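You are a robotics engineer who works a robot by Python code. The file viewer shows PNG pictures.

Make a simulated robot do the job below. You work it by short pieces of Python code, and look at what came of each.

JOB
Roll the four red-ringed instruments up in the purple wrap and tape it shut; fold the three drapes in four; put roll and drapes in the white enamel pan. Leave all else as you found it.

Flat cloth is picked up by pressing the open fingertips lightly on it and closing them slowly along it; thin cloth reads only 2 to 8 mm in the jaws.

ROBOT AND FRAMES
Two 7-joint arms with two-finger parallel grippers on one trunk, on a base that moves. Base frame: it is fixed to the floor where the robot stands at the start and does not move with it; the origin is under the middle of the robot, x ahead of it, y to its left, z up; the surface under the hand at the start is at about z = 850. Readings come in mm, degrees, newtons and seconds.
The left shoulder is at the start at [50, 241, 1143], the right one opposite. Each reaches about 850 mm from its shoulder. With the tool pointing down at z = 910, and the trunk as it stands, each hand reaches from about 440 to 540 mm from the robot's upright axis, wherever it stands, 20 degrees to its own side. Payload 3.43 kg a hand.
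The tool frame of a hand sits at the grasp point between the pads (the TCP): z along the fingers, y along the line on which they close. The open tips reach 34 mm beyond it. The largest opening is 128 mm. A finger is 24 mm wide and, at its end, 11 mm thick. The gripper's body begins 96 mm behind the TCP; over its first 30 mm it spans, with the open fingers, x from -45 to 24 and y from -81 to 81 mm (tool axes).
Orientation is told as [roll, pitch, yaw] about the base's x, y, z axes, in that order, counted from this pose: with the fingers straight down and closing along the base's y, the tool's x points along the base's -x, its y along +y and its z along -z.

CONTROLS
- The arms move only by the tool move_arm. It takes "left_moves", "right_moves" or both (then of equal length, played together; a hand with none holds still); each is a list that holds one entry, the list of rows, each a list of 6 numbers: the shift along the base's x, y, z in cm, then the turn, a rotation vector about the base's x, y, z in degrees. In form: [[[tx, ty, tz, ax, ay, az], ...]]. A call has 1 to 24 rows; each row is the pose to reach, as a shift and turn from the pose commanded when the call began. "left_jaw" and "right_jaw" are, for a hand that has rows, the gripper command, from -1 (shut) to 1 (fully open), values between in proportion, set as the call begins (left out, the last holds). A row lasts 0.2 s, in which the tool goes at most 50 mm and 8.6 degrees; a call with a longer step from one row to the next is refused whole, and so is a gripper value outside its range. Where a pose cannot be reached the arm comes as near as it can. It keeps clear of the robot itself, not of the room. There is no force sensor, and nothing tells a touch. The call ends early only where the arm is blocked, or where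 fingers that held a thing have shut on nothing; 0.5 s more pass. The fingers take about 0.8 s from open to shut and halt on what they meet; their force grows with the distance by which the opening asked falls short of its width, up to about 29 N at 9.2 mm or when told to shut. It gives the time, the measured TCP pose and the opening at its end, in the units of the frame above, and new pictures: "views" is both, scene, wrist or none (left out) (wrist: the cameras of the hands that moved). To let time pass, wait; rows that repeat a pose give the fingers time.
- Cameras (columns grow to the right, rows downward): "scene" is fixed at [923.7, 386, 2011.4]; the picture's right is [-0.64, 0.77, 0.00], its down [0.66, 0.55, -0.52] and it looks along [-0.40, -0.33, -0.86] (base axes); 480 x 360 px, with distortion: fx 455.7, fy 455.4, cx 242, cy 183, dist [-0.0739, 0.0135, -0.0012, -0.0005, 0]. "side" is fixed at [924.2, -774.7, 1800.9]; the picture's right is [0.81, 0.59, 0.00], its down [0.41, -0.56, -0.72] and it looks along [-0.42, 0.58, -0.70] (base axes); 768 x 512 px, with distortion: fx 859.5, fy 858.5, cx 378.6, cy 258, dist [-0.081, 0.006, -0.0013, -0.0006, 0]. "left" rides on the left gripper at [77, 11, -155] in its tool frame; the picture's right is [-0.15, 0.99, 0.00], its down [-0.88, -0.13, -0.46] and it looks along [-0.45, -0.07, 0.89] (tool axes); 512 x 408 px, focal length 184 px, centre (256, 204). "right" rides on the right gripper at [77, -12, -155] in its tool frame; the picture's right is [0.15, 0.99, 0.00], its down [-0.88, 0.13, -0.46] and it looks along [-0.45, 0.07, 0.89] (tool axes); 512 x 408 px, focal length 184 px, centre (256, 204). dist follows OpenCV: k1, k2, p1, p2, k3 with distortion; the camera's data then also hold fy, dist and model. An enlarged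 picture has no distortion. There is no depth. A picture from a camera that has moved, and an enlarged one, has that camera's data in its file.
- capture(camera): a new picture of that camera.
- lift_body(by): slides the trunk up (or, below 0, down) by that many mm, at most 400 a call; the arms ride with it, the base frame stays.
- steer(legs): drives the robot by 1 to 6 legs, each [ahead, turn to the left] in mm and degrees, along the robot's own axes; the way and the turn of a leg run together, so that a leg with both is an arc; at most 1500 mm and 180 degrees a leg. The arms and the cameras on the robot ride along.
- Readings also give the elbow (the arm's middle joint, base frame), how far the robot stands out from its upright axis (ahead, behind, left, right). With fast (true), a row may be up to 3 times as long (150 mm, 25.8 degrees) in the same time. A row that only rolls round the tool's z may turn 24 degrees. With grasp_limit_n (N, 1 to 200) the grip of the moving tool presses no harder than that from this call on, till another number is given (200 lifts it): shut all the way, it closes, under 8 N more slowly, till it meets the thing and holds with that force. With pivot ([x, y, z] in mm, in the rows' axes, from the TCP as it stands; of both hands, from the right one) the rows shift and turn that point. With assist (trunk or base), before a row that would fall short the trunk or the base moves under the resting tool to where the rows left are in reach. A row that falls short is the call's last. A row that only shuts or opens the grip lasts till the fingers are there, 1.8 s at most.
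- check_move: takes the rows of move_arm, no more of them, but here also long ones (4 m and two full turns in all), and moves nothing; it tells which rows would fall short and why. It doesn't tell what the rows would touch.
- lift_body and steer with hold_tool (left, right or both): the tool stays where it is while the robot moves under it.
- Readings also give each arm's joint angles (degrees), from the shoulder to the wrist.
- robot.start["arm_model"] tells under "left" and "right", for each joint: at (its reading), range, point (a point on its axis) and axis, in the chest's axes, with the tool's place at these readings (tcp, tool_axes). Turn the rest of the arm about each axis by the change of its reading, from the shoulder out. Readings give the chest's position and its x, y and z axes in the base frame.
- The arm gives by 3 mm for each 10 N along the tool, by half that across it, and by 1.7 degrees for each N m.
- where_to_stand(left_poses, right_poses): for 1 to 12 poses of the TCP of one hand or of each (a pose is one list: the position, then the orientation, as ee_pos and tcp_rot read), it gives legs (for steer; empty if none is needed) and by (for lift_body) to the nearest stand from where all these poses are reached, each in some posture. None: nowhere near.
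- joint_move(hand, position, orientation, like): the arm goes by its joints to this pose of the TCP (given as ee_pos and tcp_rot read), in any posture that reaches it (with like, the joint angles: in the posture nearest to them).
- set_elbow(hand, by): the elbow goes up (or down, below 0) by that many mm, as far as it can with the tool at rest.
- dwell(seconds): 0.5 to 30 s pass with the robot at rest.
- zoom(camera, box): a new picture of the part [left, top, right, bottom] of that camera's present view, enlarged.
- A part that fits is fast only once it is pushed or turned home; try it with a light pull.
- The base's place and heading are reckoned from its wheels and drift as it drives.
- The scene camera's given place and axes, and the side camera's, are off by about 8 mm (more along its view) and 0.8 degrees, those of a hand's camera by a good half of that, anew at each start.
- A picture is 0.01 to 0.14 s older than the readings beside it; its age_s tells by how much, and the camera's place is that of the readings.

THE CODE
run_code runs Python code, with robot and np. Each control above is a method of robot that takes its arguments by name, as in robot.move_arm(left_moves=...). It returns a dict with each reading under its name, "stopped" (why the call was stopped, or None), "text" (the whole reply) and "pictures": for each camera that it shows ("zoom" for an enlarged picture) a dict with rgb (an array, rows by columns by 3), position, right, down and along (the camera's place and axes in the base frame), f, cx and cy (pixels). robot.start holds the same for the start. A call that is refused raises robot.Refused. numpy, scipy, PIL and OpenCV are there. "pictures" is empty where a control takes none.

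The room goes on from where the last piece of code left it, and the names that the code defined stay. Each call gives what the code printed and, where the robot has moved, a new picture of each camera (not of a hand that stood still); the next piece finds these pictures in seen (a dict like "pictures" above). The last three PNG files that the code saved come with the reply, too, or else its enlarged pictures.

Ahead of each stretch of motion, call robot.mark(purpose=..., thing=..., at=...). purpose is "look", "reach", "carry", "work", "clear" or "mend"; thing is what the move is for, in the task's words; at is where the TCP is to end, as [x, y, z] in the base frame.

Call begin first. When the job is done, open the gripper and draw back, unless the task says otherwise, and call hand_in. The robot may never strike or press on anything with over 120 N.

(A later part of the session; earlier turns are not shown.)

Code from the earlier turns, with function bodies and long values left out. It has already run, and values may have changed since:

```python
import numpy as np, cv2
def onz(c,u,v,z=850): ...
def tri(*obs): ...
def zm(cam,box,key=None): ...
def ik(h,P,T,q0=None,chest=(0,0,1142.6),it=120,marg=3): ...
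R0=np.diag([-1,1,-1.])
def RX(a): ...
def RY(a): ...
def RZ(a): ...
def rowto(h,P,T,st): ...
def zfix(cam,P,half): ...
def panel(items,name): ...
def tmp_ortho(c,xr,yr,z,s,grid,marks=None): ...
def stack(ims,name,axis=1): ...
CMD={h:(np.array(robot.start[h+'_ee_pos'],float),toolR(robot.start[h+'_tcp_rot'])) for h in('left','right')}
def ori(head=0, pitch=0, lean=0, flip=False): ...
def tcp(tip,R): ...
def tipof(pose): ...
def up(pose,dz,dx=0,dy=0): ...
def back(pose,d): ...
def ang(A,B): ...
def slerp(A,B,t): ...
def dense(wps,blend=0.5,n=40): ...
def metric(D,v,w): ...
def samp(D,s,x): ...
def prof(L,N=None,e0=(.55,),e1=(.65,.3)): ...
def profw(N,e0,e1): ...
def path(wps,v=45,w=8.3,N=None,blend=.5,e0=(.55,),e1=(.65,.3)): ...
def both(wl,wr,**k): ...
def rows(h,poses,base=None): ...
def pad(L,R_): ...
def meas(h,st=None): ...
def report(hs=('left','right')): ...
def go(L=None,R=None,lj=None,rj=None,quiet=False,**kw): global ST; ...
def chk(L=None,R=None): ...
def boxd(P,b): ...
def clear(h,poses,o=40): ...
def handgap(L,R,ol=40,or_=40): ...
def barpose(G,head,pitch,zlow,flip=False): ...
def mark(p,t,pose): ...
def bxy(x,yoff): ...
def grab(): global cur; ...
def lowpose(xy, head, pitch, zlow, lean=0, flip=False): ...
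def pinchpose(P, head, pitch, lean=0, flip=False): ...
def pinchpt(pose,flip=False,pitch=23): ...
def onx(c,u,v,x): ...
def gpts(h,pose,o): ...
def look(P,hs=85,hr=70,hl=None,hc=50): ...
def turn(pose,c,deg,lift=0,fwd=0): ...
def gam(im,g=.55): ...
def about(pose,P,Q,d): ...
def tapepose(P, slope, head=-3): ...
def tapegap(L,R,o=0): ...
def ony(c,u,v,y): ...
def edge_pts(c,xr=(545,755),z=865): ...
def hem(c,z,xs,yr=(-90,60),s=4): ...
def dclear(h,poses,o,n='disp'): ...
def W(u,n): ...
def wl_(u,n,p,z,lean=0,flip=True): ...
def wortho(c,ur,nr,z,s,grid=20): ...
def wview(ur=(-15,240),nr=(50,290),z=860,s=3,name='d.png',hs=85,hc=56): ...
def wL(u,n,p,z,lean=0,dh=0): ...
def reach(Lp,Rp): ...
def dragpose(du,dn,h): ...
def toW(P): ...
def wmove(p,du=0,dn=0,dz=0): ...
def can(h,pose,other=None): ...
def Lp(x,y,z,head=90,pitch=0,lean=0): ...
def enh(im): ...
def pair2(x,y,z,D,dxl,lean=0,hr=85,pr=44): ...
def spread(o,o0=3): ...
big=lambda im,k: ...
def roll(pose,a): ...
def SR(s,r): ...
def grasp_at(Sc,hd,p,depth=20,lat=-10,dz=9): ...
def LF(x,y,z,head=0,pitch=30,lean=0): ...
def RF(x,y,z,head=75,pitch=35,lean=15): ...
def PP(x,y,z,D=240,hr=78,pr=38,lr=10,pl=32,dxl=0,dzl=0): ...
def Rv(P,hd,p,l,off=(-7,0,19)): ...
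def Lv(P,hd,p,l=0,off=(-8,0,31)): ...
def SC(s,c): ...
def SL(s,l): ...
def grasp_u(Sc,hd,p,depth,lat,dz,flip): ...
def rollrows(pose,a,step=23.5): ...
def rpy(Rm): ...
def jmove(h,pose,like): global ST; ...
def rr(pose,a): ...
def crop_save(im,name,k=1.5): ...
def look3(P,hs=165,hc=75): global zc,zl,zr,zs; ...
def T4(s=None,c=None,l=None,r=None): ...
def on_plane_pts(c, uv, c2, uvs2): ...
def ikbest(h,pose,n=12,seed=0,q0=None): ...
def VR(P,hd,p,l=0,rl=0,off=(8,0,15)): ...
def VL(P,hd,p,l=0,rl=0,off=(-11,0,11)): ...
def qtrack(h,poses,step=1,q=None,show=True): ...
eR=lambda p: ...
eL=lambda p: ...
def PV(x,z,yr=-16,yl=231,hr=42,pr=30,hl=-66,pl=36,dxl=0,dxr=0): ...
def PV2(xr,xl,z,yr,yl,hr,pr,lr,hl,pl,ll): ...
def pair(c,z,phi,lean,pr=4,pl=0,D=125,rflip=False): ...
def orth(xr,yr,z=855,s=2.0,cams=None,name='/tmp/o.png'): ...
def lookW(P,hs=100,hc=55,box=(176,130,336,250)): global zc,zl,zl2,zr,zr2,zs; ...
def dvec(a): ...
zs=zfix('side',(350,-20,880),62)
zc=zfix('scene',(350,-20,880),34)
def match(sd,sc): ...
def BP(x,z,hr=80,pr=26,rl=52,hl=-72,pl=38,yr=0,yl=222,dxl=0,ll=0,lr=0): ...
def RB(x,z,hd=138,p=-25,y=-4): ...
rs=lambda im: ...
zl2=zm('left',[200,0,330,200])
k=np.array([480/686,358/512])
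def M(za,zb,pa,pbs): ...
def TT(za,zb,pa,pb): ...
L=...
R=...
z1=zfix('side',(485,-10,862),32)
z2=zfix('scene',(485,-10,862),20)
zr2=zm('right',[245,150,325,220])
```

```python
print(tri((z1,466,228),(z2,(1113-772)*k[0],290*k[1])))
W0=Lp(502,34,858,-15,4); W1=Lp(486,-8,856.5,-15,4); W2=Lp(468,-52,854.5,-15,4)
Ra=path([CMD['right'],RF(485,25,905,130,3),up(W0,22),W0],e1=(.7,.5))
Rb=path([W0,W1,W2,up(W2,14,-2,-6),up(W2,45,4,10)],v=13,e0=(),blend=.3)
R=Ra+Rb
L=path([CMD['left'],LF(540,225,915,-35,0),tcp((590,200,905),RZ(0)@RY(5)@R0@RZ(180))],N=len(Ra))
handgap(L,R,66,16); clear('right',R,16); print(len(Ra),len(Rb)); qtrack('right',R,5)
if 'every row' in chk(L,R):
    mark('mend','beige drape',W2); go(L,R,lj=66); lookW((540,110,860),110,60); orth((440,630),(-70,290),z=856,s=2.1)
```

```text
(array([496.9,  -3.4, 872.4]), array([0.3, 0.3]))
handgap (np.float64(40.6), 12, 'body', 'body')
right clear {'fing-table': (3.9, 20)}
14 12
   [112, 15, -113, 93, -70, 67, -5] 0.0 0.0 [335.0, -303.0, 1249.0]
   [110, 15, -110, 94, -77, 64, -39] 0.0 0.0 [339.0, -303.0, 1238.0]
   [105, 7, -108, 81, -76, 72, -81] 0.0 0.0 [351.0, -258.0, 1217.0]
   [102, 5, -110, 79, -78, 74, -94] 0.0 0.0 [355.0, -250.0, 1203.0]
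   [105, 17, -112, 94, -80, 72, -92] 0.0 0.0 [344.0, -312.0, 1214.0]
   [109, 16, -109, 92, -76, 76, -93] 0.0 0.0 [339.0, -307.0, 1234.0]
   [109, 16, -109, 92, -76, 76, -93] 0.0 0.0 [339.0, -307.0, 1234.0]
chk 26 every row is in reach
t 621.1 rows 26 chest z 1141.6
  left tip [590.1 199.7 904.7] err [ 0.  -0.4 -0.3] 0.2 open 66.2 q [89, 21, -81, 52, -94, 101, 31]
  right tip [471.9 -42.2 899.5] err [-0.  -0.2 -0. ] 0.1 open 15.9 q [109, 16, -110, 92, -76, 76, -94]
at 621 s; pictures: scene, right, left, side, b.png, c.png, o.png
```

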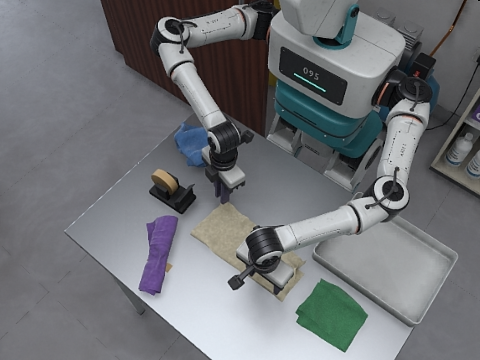

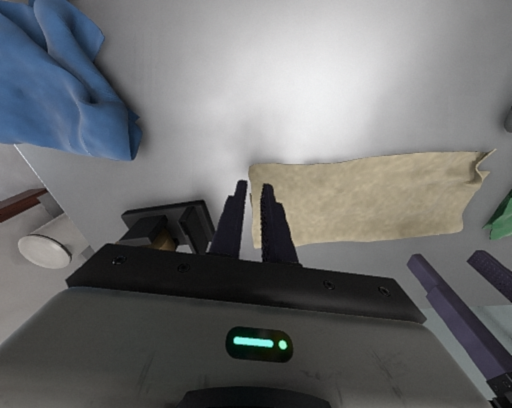

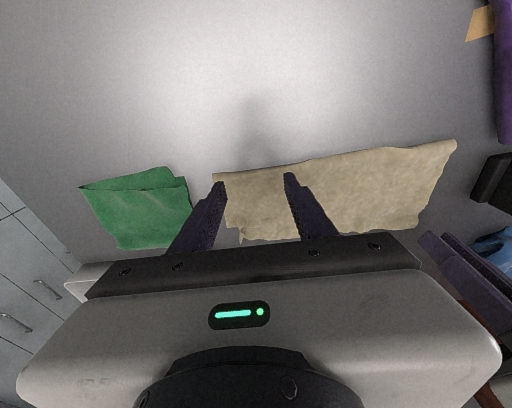

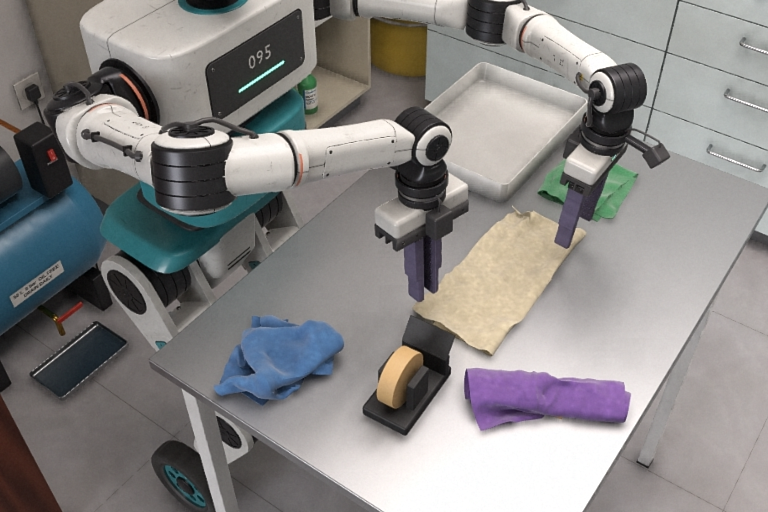

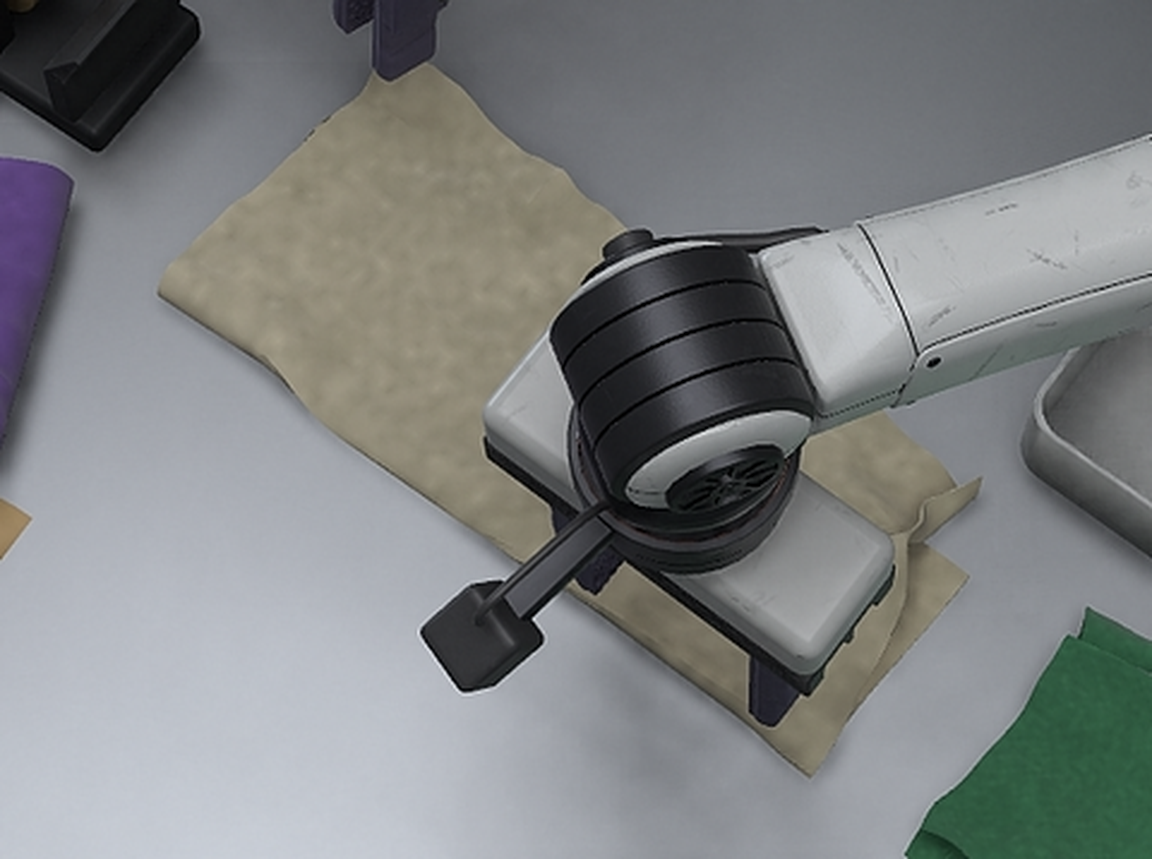

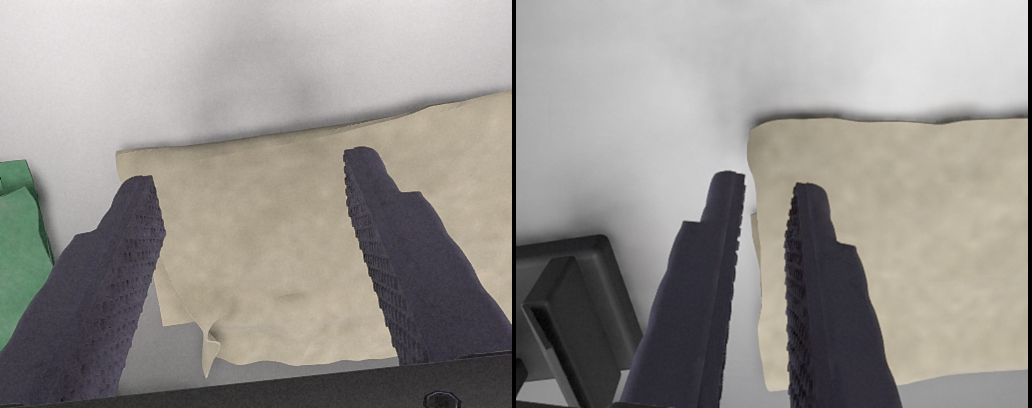

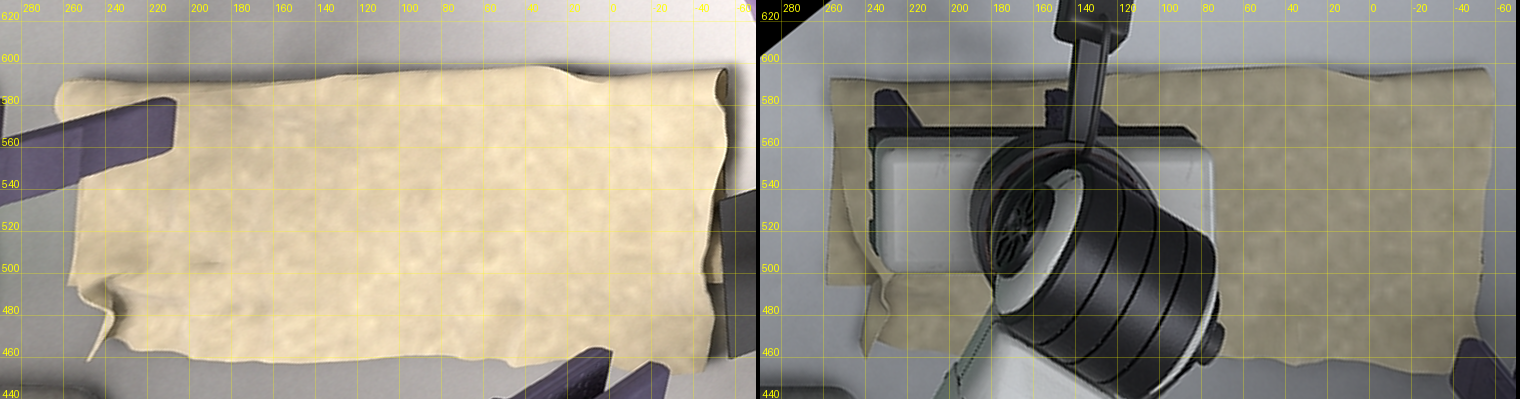

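```python
Lg=tcp((583,100,851.9),RZ(0)@RY(6)@R0@RZ(180)); Rg=Lp(494,101,851.8,0,4.5)
L,R=both([CMD['left'],up(Lg,42,6,25),up(Lg,12),Lg],[CMD['right'],up(Rg,42,-6,-25),up(Rg,12),Rg],e1=(.6,.35,.18,.1))
handgap(L,R,66,66); clear('right',R[:-4],66); clear('left',L[:-4],66)
print([round(tipof(p)[2]) for p in L]); t=chk(L,R)
phi=56; c1=np.array([512,178.]); dd=dvec(phi+90); D=91; c0=np.array([607,119.])
seq=[pair((540,101),890,0,0,8,7,D),pair((560,104),955,14,3,11,8,D),pair(c0+[12,-8],996,phi,20,16,8,D)]
L2,R2=both([Lg]+[s[0] for s in seq],[Rg]+[s[1] for s in seq],v=20,w=6); handgap(L2,R2,6,6); chk(L+L2,R+R2); qtrack('right',R+R2,5);
```

```text
handgap (np.float64(21.2), 5, 'body', 'body')
right clear {}
left clear {}
[902, 897, 886, 871, 861, 855, 852]
chk 7 every row is in reach
handgap (np.float64(24.6), 0, 'body', 'body')
chk 22 every row is in reach
   [108, 12, -109, 88, -75, 76, -96] 0.0 0.0 [344.0, -285.0, 1232.0]
   [99, -10, -108, 62, -77, 76, -110] 0.1 0.0 [348.0, -166.0, 1185.0]
   [106, -9, -105, 66, -77, 78, -114] 0.0 0.0 [343.0, -176.0, 1223.0]
   [111, -7, -104, 64, -81, 79, -142] 0.0 0.0 [337.0, -184.0, 1246.0]
   [112, -3, -104, 66, -86, 74, -167] 0.1 0.0 [338.0, -203.0, 1252.0]
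   [112, -3, -104, 66, -87, 74, -169] 0.1 0.1 [338.0, -205.0, 1252.0]
at 621 s; pictures: scene, side
```

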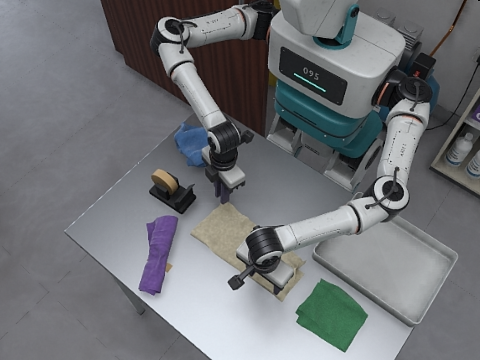

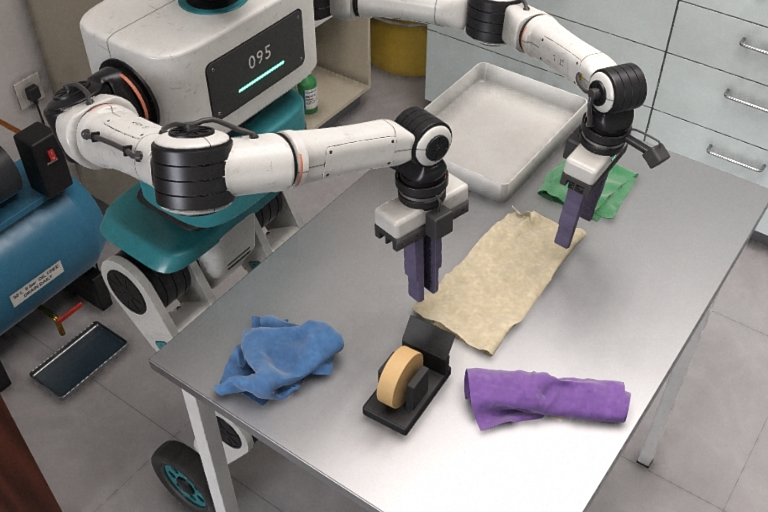

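```python
L,R=both([CMD['left'],up(Lg,42,6,25),up(Lg,12),Lg],[CMD['right'],up(Rg,42,-6,-25),up(Rg,12),Rg],e1=(.6,.35,.18,.1),v=34)
mark('reach','beige drape',Lg); go(L,R,rj=66); lookW((540,100,860),110,60)
```

```text
t 623.3 rows 9 chest z 1142.9
  left tip [582.8  99.6 852.7] err [-0.3 -0.3  0.8] 0.2 open 66.2 q [85, 8, -82, 45, -95, 96, 37]
  right tip [494.1 101.2 853.7] err [0.1 0.2 1.9] 0.1 open 65.9 q [99, -11, -108, 62, -77, 75, -110]
at 623 s; pictures: scene, right, left, side, a.png, b.png, c.png
```

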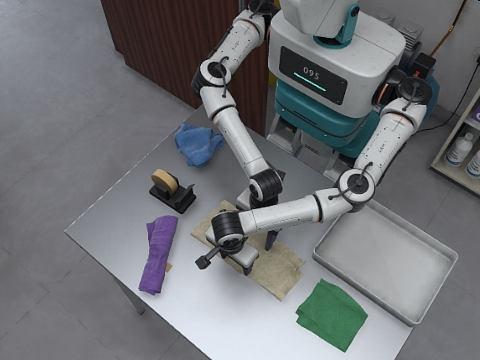

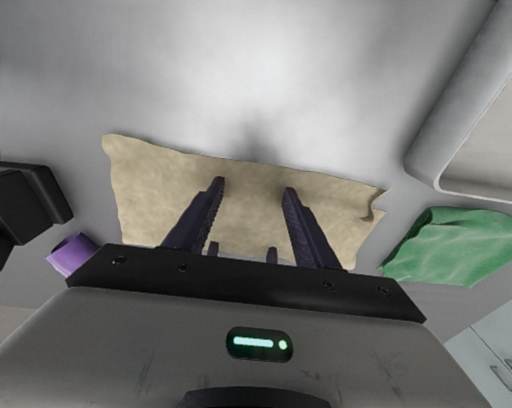

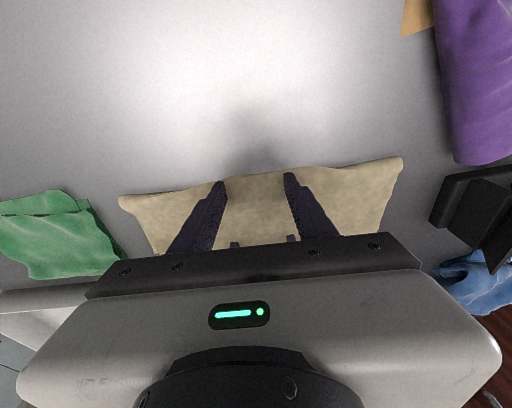

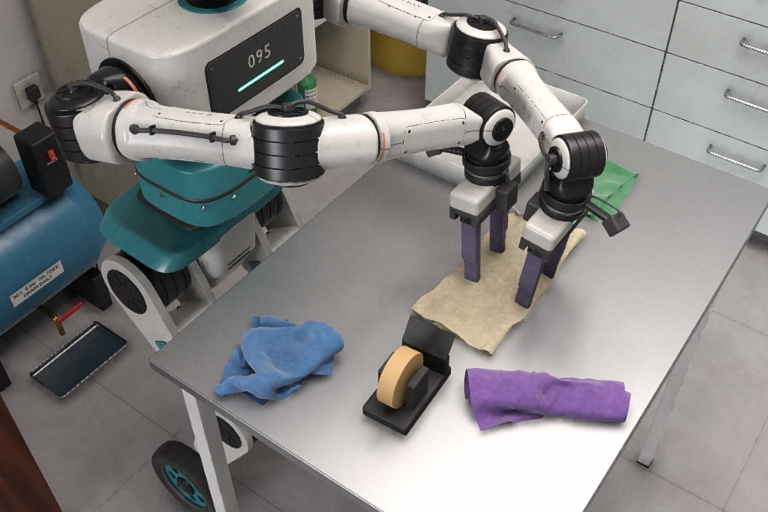

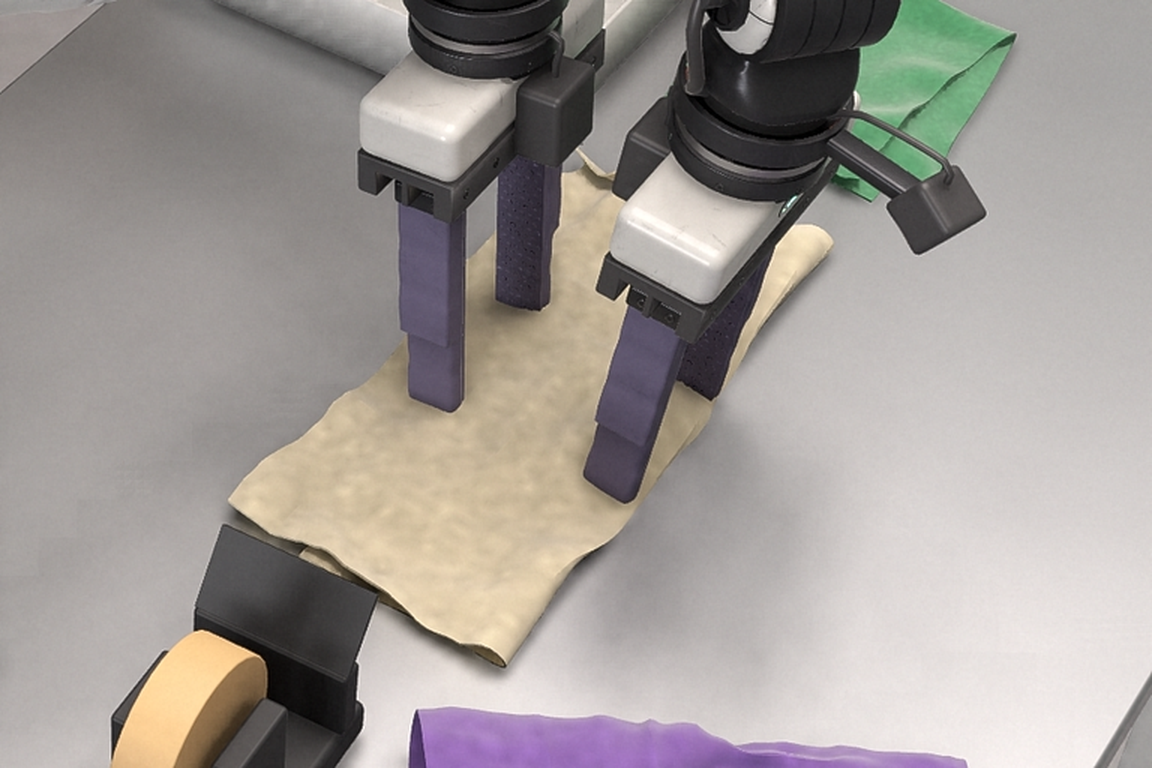

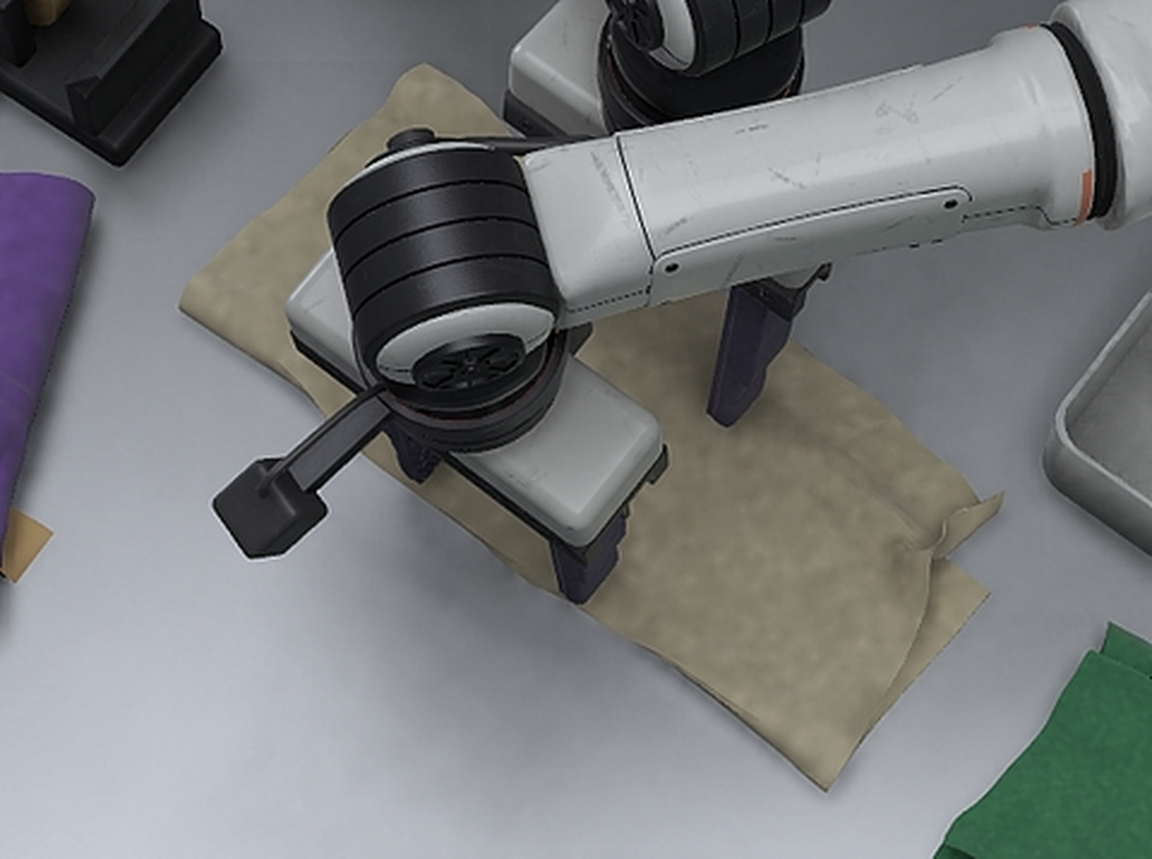

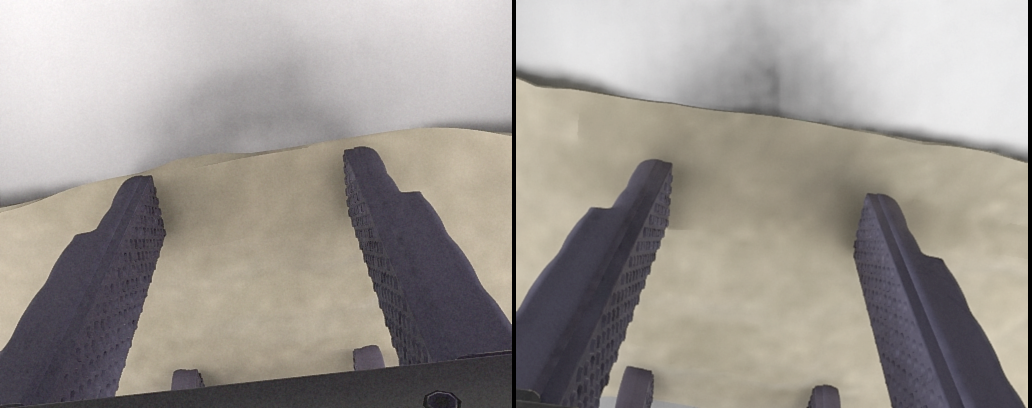

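```python
mark('work','beige drape',Lg); go([up(CMD['left'],-0.6)],None,quiet=True); go(lj=0,rj=0,grasp_limit_n=7.5); lookW((540,100,860),110,60)
```

```text
t 628.9 rows 1 chest z 1142.7
  left tip [582.2 100.  852.7] err [-0.9  0.   1.4] 0.2 open 4.1 q [85, 8, -82, 45, -95, 96, 37]
  right tip [494.7 101.1 853.7] err [0.6 0.2 1.9] 0.4 open 4.1 q [99, -11, -108, 61, -77, 76, -110]
at 629 s; pictures: scene, right, left, side, a.png, b.png, c.png
```

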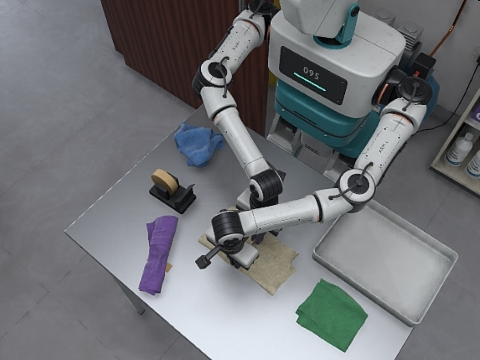

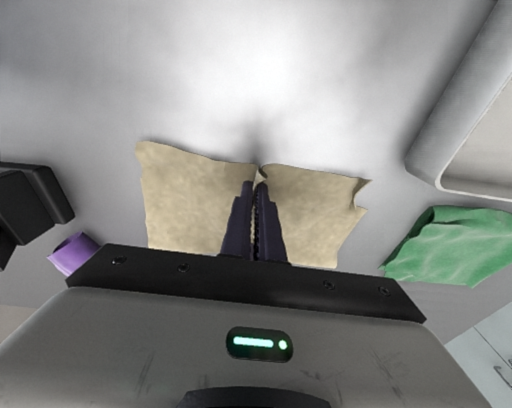

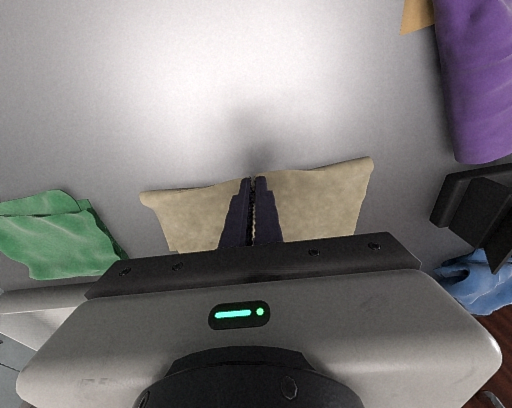

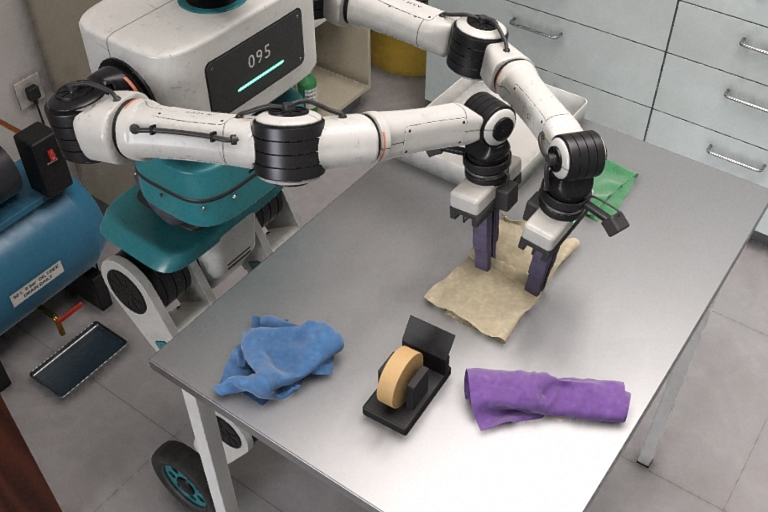

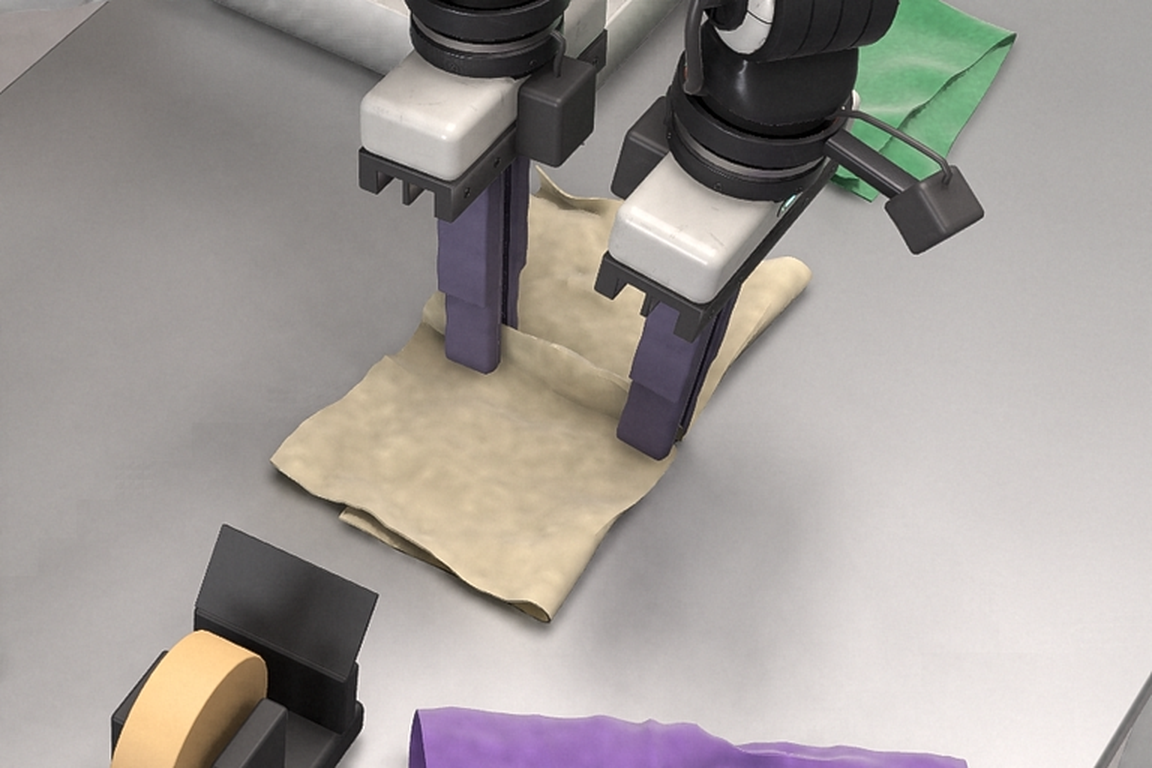

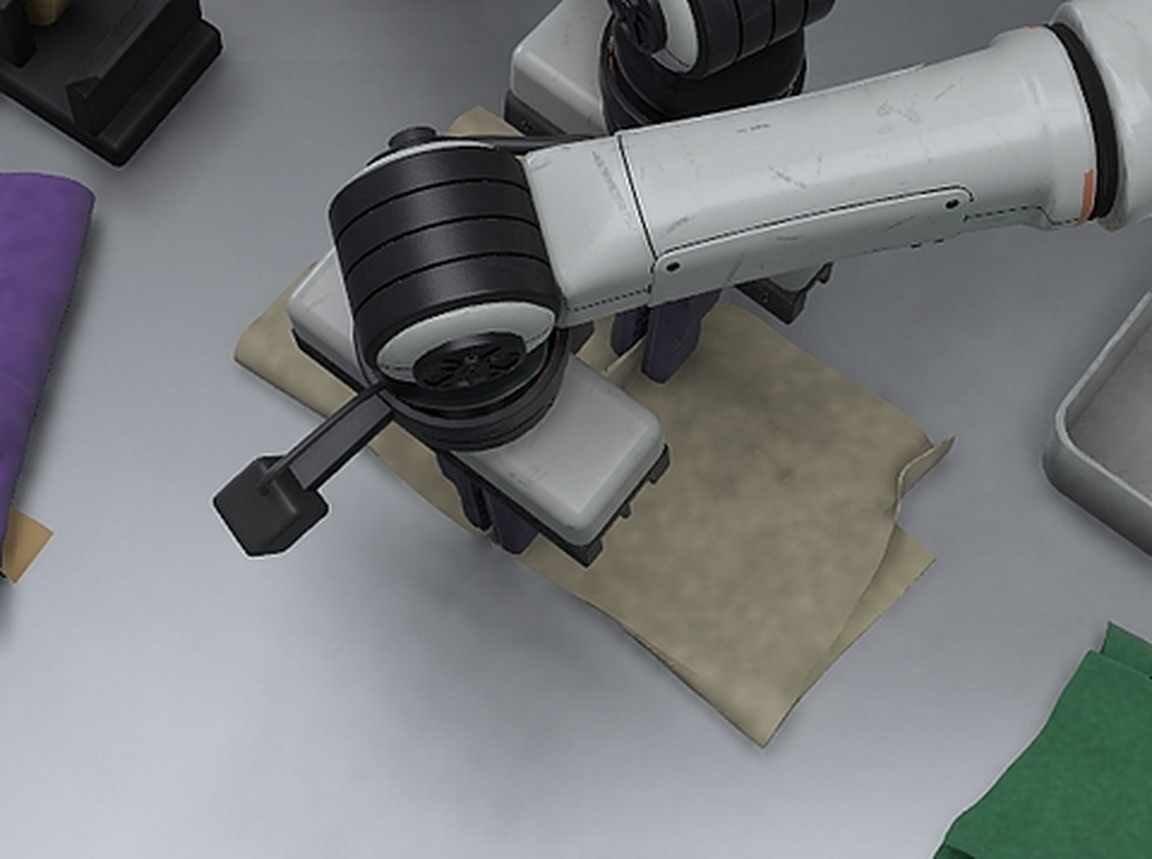

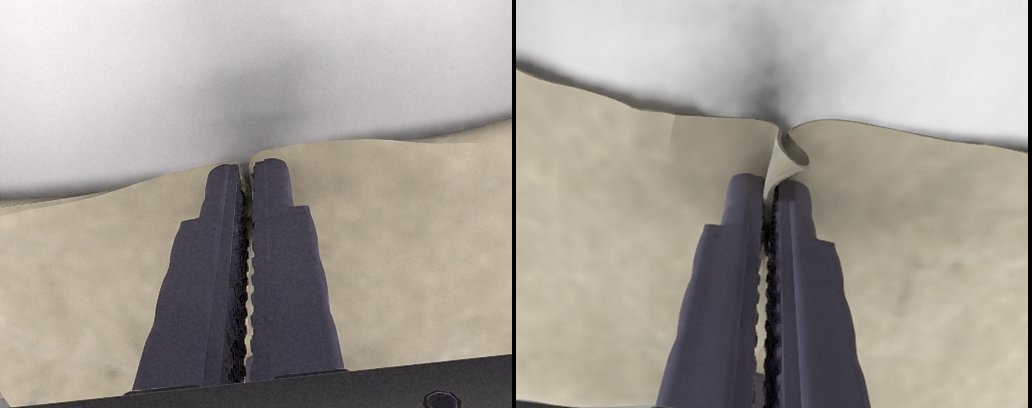

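```python
D=90.5; c0=np.array([632,100.])
s1=[pair((540,101),892,0,0,7,7,D),pair((565,102),960,14,5,11,8,D),pair(c0,996,50,24,16,8,D)]
s2=[pair(c0+dvec(146)*36,982,54,30,16,8,D),pair(c0+dvec(151)*78,950,59,34,17,8,D),pair(c0+dvec(156)*126,902,65,37,18,7,D),pair(c0+dvec(158)*158,869,68,38,19,7,D)]
L1,R1=both([CMD['left']]+[s[0] for s in s1],[CMD['right']]+[s[1] for s in s1],v=22,w=6.5)
L2,R2=both([s1[-1][0]]+[s[0] for s in s2],[s1[-1][1]]+[s[1] for s in s2],v=16,w=6)
Lw=up(back(L2[-1],40),0,-6,2); Rw=up(back(R2[-1],40),0,-6,2)
handgap(L1+L2,R1+R2,6,6); clear('left',L2+[Lw],20); clear('right',R2+[Rw],20); chk(L1,R1); chk(L1[::2]+L2+[Lw],R1[::2]+R2+[Rw]); qtrack('right',R1+R2,4); print(tipof(L2[-1]),tipof(R2[-1]))
```

```text
handgap (np.float64(24.0), 0, 'body', 'body')
left clear {'fing-table': (4.6, 15), 'fing-pan': (8.0, 16), 'body-pan': (18.3, 15)}
right clear {'fing-table': (2.7, 15)}
chk 13 every row is in reach
chk 24 every row is in reach
   [100, -10, -108, 63, -77, 76, -109] 0.1 0.0 [348.0, -168.0, 1191.0]
   [109, -10, -104, 62, -77, 82, -123] 0.0 0.0 [338.0, -170.0, 1235.0]
   [112, -9, -106, 62, -83, 80, -146] 0.0 0.0 [334.0, -174.0, 1250.0]
   [113, -6, -107, 64, -89, 75, -163] 0.0 0.0 [334.0, -189.0, 1257.0]
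   [115, -8, -110, 77, -95, 73, -153] 0.0 0.0 [328.0, -179.0, 1265.0]
   [115, -10, -113, 88, -103, 70, -144] 0.0 0.0 [327.0, -172.0, 1264.0]
   [114, -12, -117, 97, -111, 68, -134] 0.0 0.0 [328.0, -160.0, 1255.0]
   [112, -14, -119, 101, -118, 67, -127] 0.0 0.0 [329.0, -148.0, 1243.0]
   [112, -14, -119, 101, -118, 67, -127] 0.0 0.0 [329.0, -148.0, 1243.0]
[502.45589933 201.14291118 869.        ] [468.55400263 117.23277234 869.        ]
at 629 s; pictures: scene, side
```

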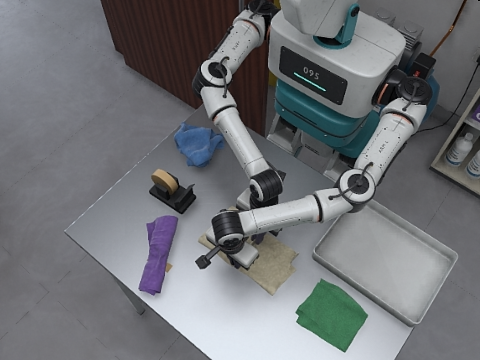

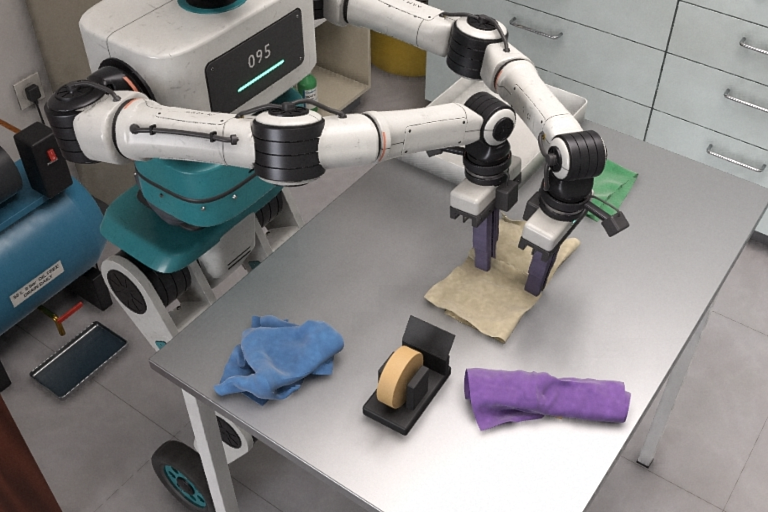

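```python
mark('work','beige drape',L1[-1]); go(L1,R1,lj=0,rj=0,grasp_limit_n=15); lookW((625,100,930),110,60)
```

```text
t 632.0 rows 13 chest z 1142.7
  left tip [660.5 133.8 996.3] err [-0.4 -0.8  0.2] 0.4 open 4.1 q [91, 24, -70, 54, -88, 85, 78]
  right tip [603.8  65.8 996.4] err [0.9 0.5 0.4] 0.1 open 3.7 q [112, -6, -106, 64, -89, 76, -163]
at 633 s; pictures: scene, right, left, side, a.png, b.png, c.png
```

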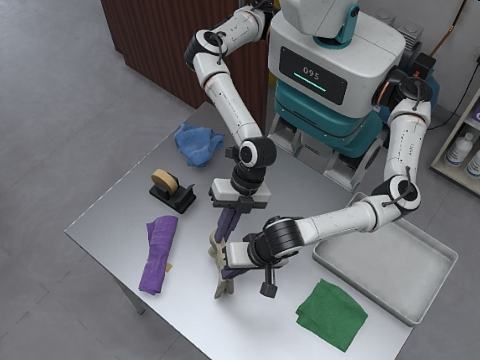

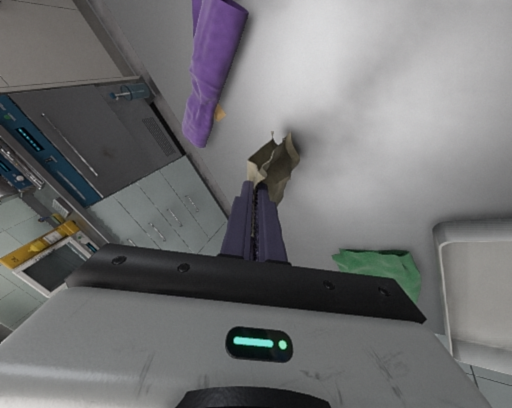

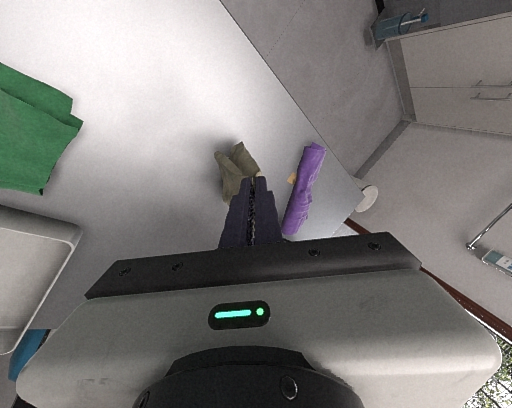

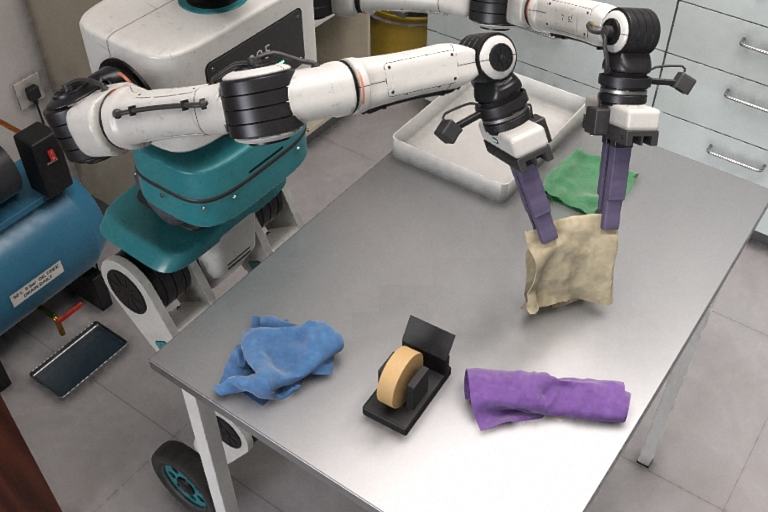

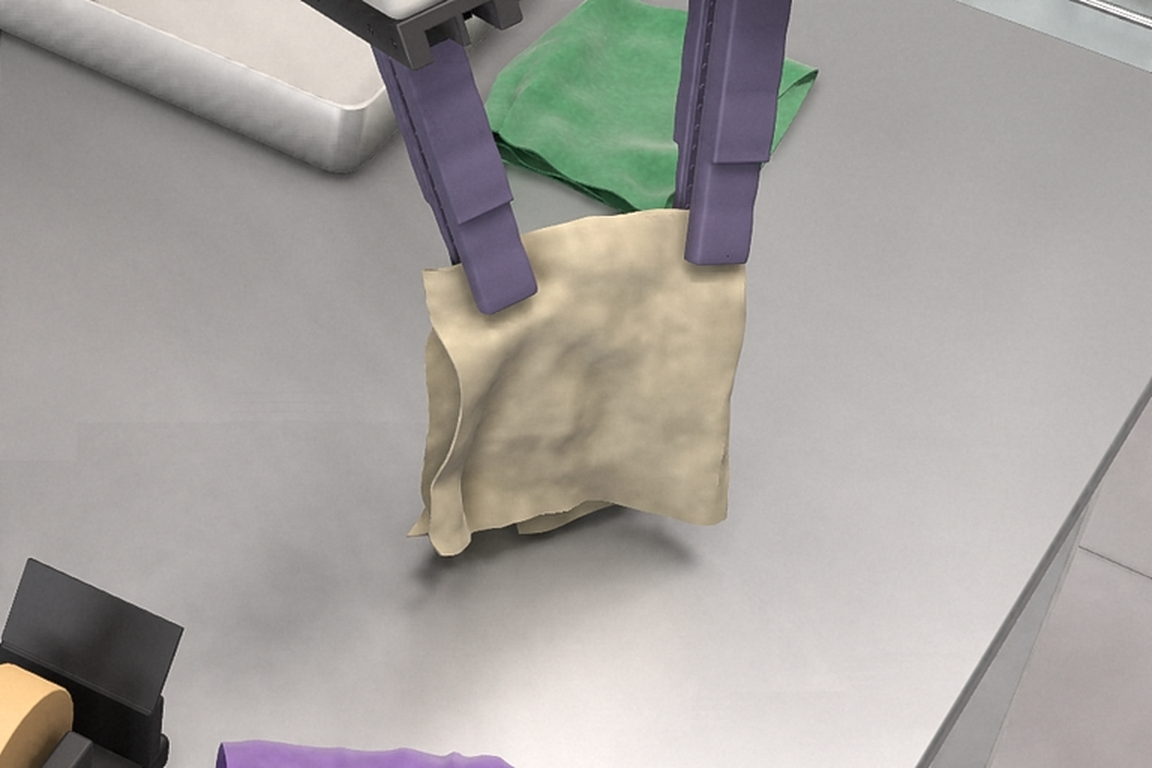

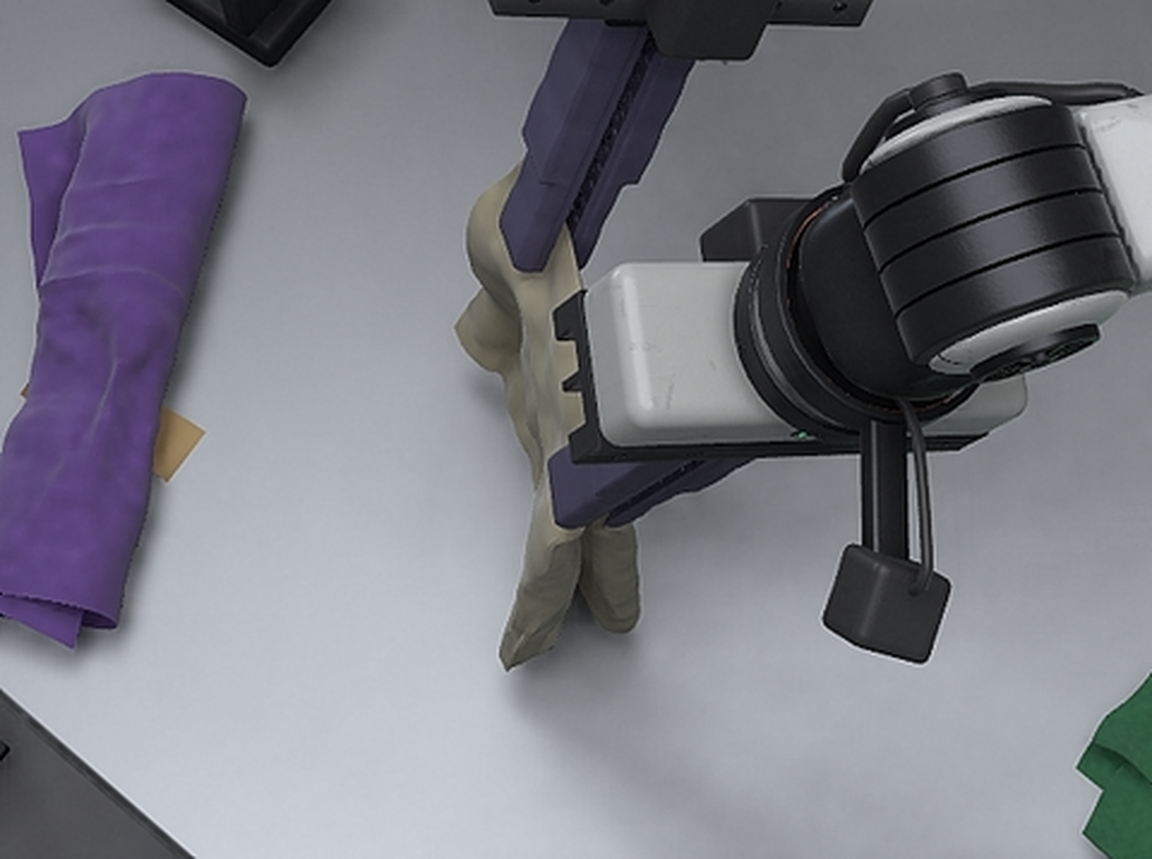

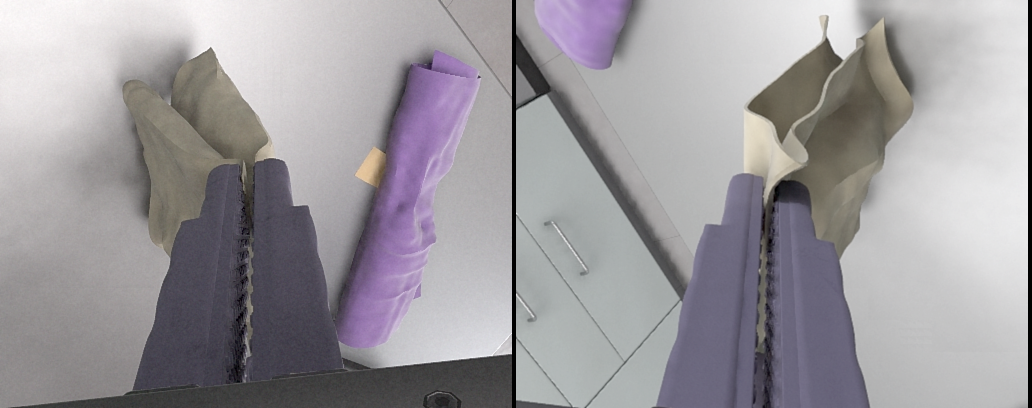

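```python
print(tri((zs,407/1.5,537/1.5),(zr2,883-516,18)),tri((zs,450/1.5,555/1.5),(zr2,824-516,16)),tri((zc,625/2.4,632/2.4),(zl2,128,82)),tri((zc,508/2.4,668/2.4),(zl2,212,48)))
print(onz(zs,520/1.5,533/1.5,852),onz(zs,520/1.5,533/1.5,865))
```

```text
(array([591.7,  40.7, 868. ]), array([3.3, 3.3])) (array([614.6,  28.7, 880.6]), array([0.8, 0.8])) (array([658.8, 145.2, 862.4]), array([1.8, 1.8])) (array([697.7, 123.7, 874.7]), array([2., 2.]))
[623.219074    82.15278999 852.        ] [627.34156283  70.39295445 865.        ]
at 633 s; pictures: none, as the robot has not moved
```

```python
s2=[pair(c0+dvec(144)*40,986,54,31,16,8,D-1),pair(c0+dvec(151)*82,952,59,35,17,8,D-1),pair(c0+dvec(156)*128,902,65,37,18,7,D-1),pair(c0+dvec(158)*159,869,68,38,19,7,D-1)]
L2,R2=both([CMD['left']]+[s[0] for s in s2],[CMD['right']]+[s[1] for s in s2],v=16,w=6)
if 'every row' in chk(L2,R2):
    mark('work','beige drape',L2[-1]); go(L2,R2); lookW((535,135,870))
```

```text
chk 16 every row is in reach
t 636.1 rows 16 chest z 1142.7
  left tip [500.9 200.3 868.8] err [-0.2 -0.6 -0.1] 0.4 open 4.1 q [62, 69, -71, 124, -117, 54, 124]
  right tip [467.8 118.1 869. ] err [0.1 0.1 0.1] 0.3 open 3.7 q [109, -13, -117, 101, -120, 70, -129]
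at 636 s; pictures: scene, right, left, side, a.png, b.png, c.png
```

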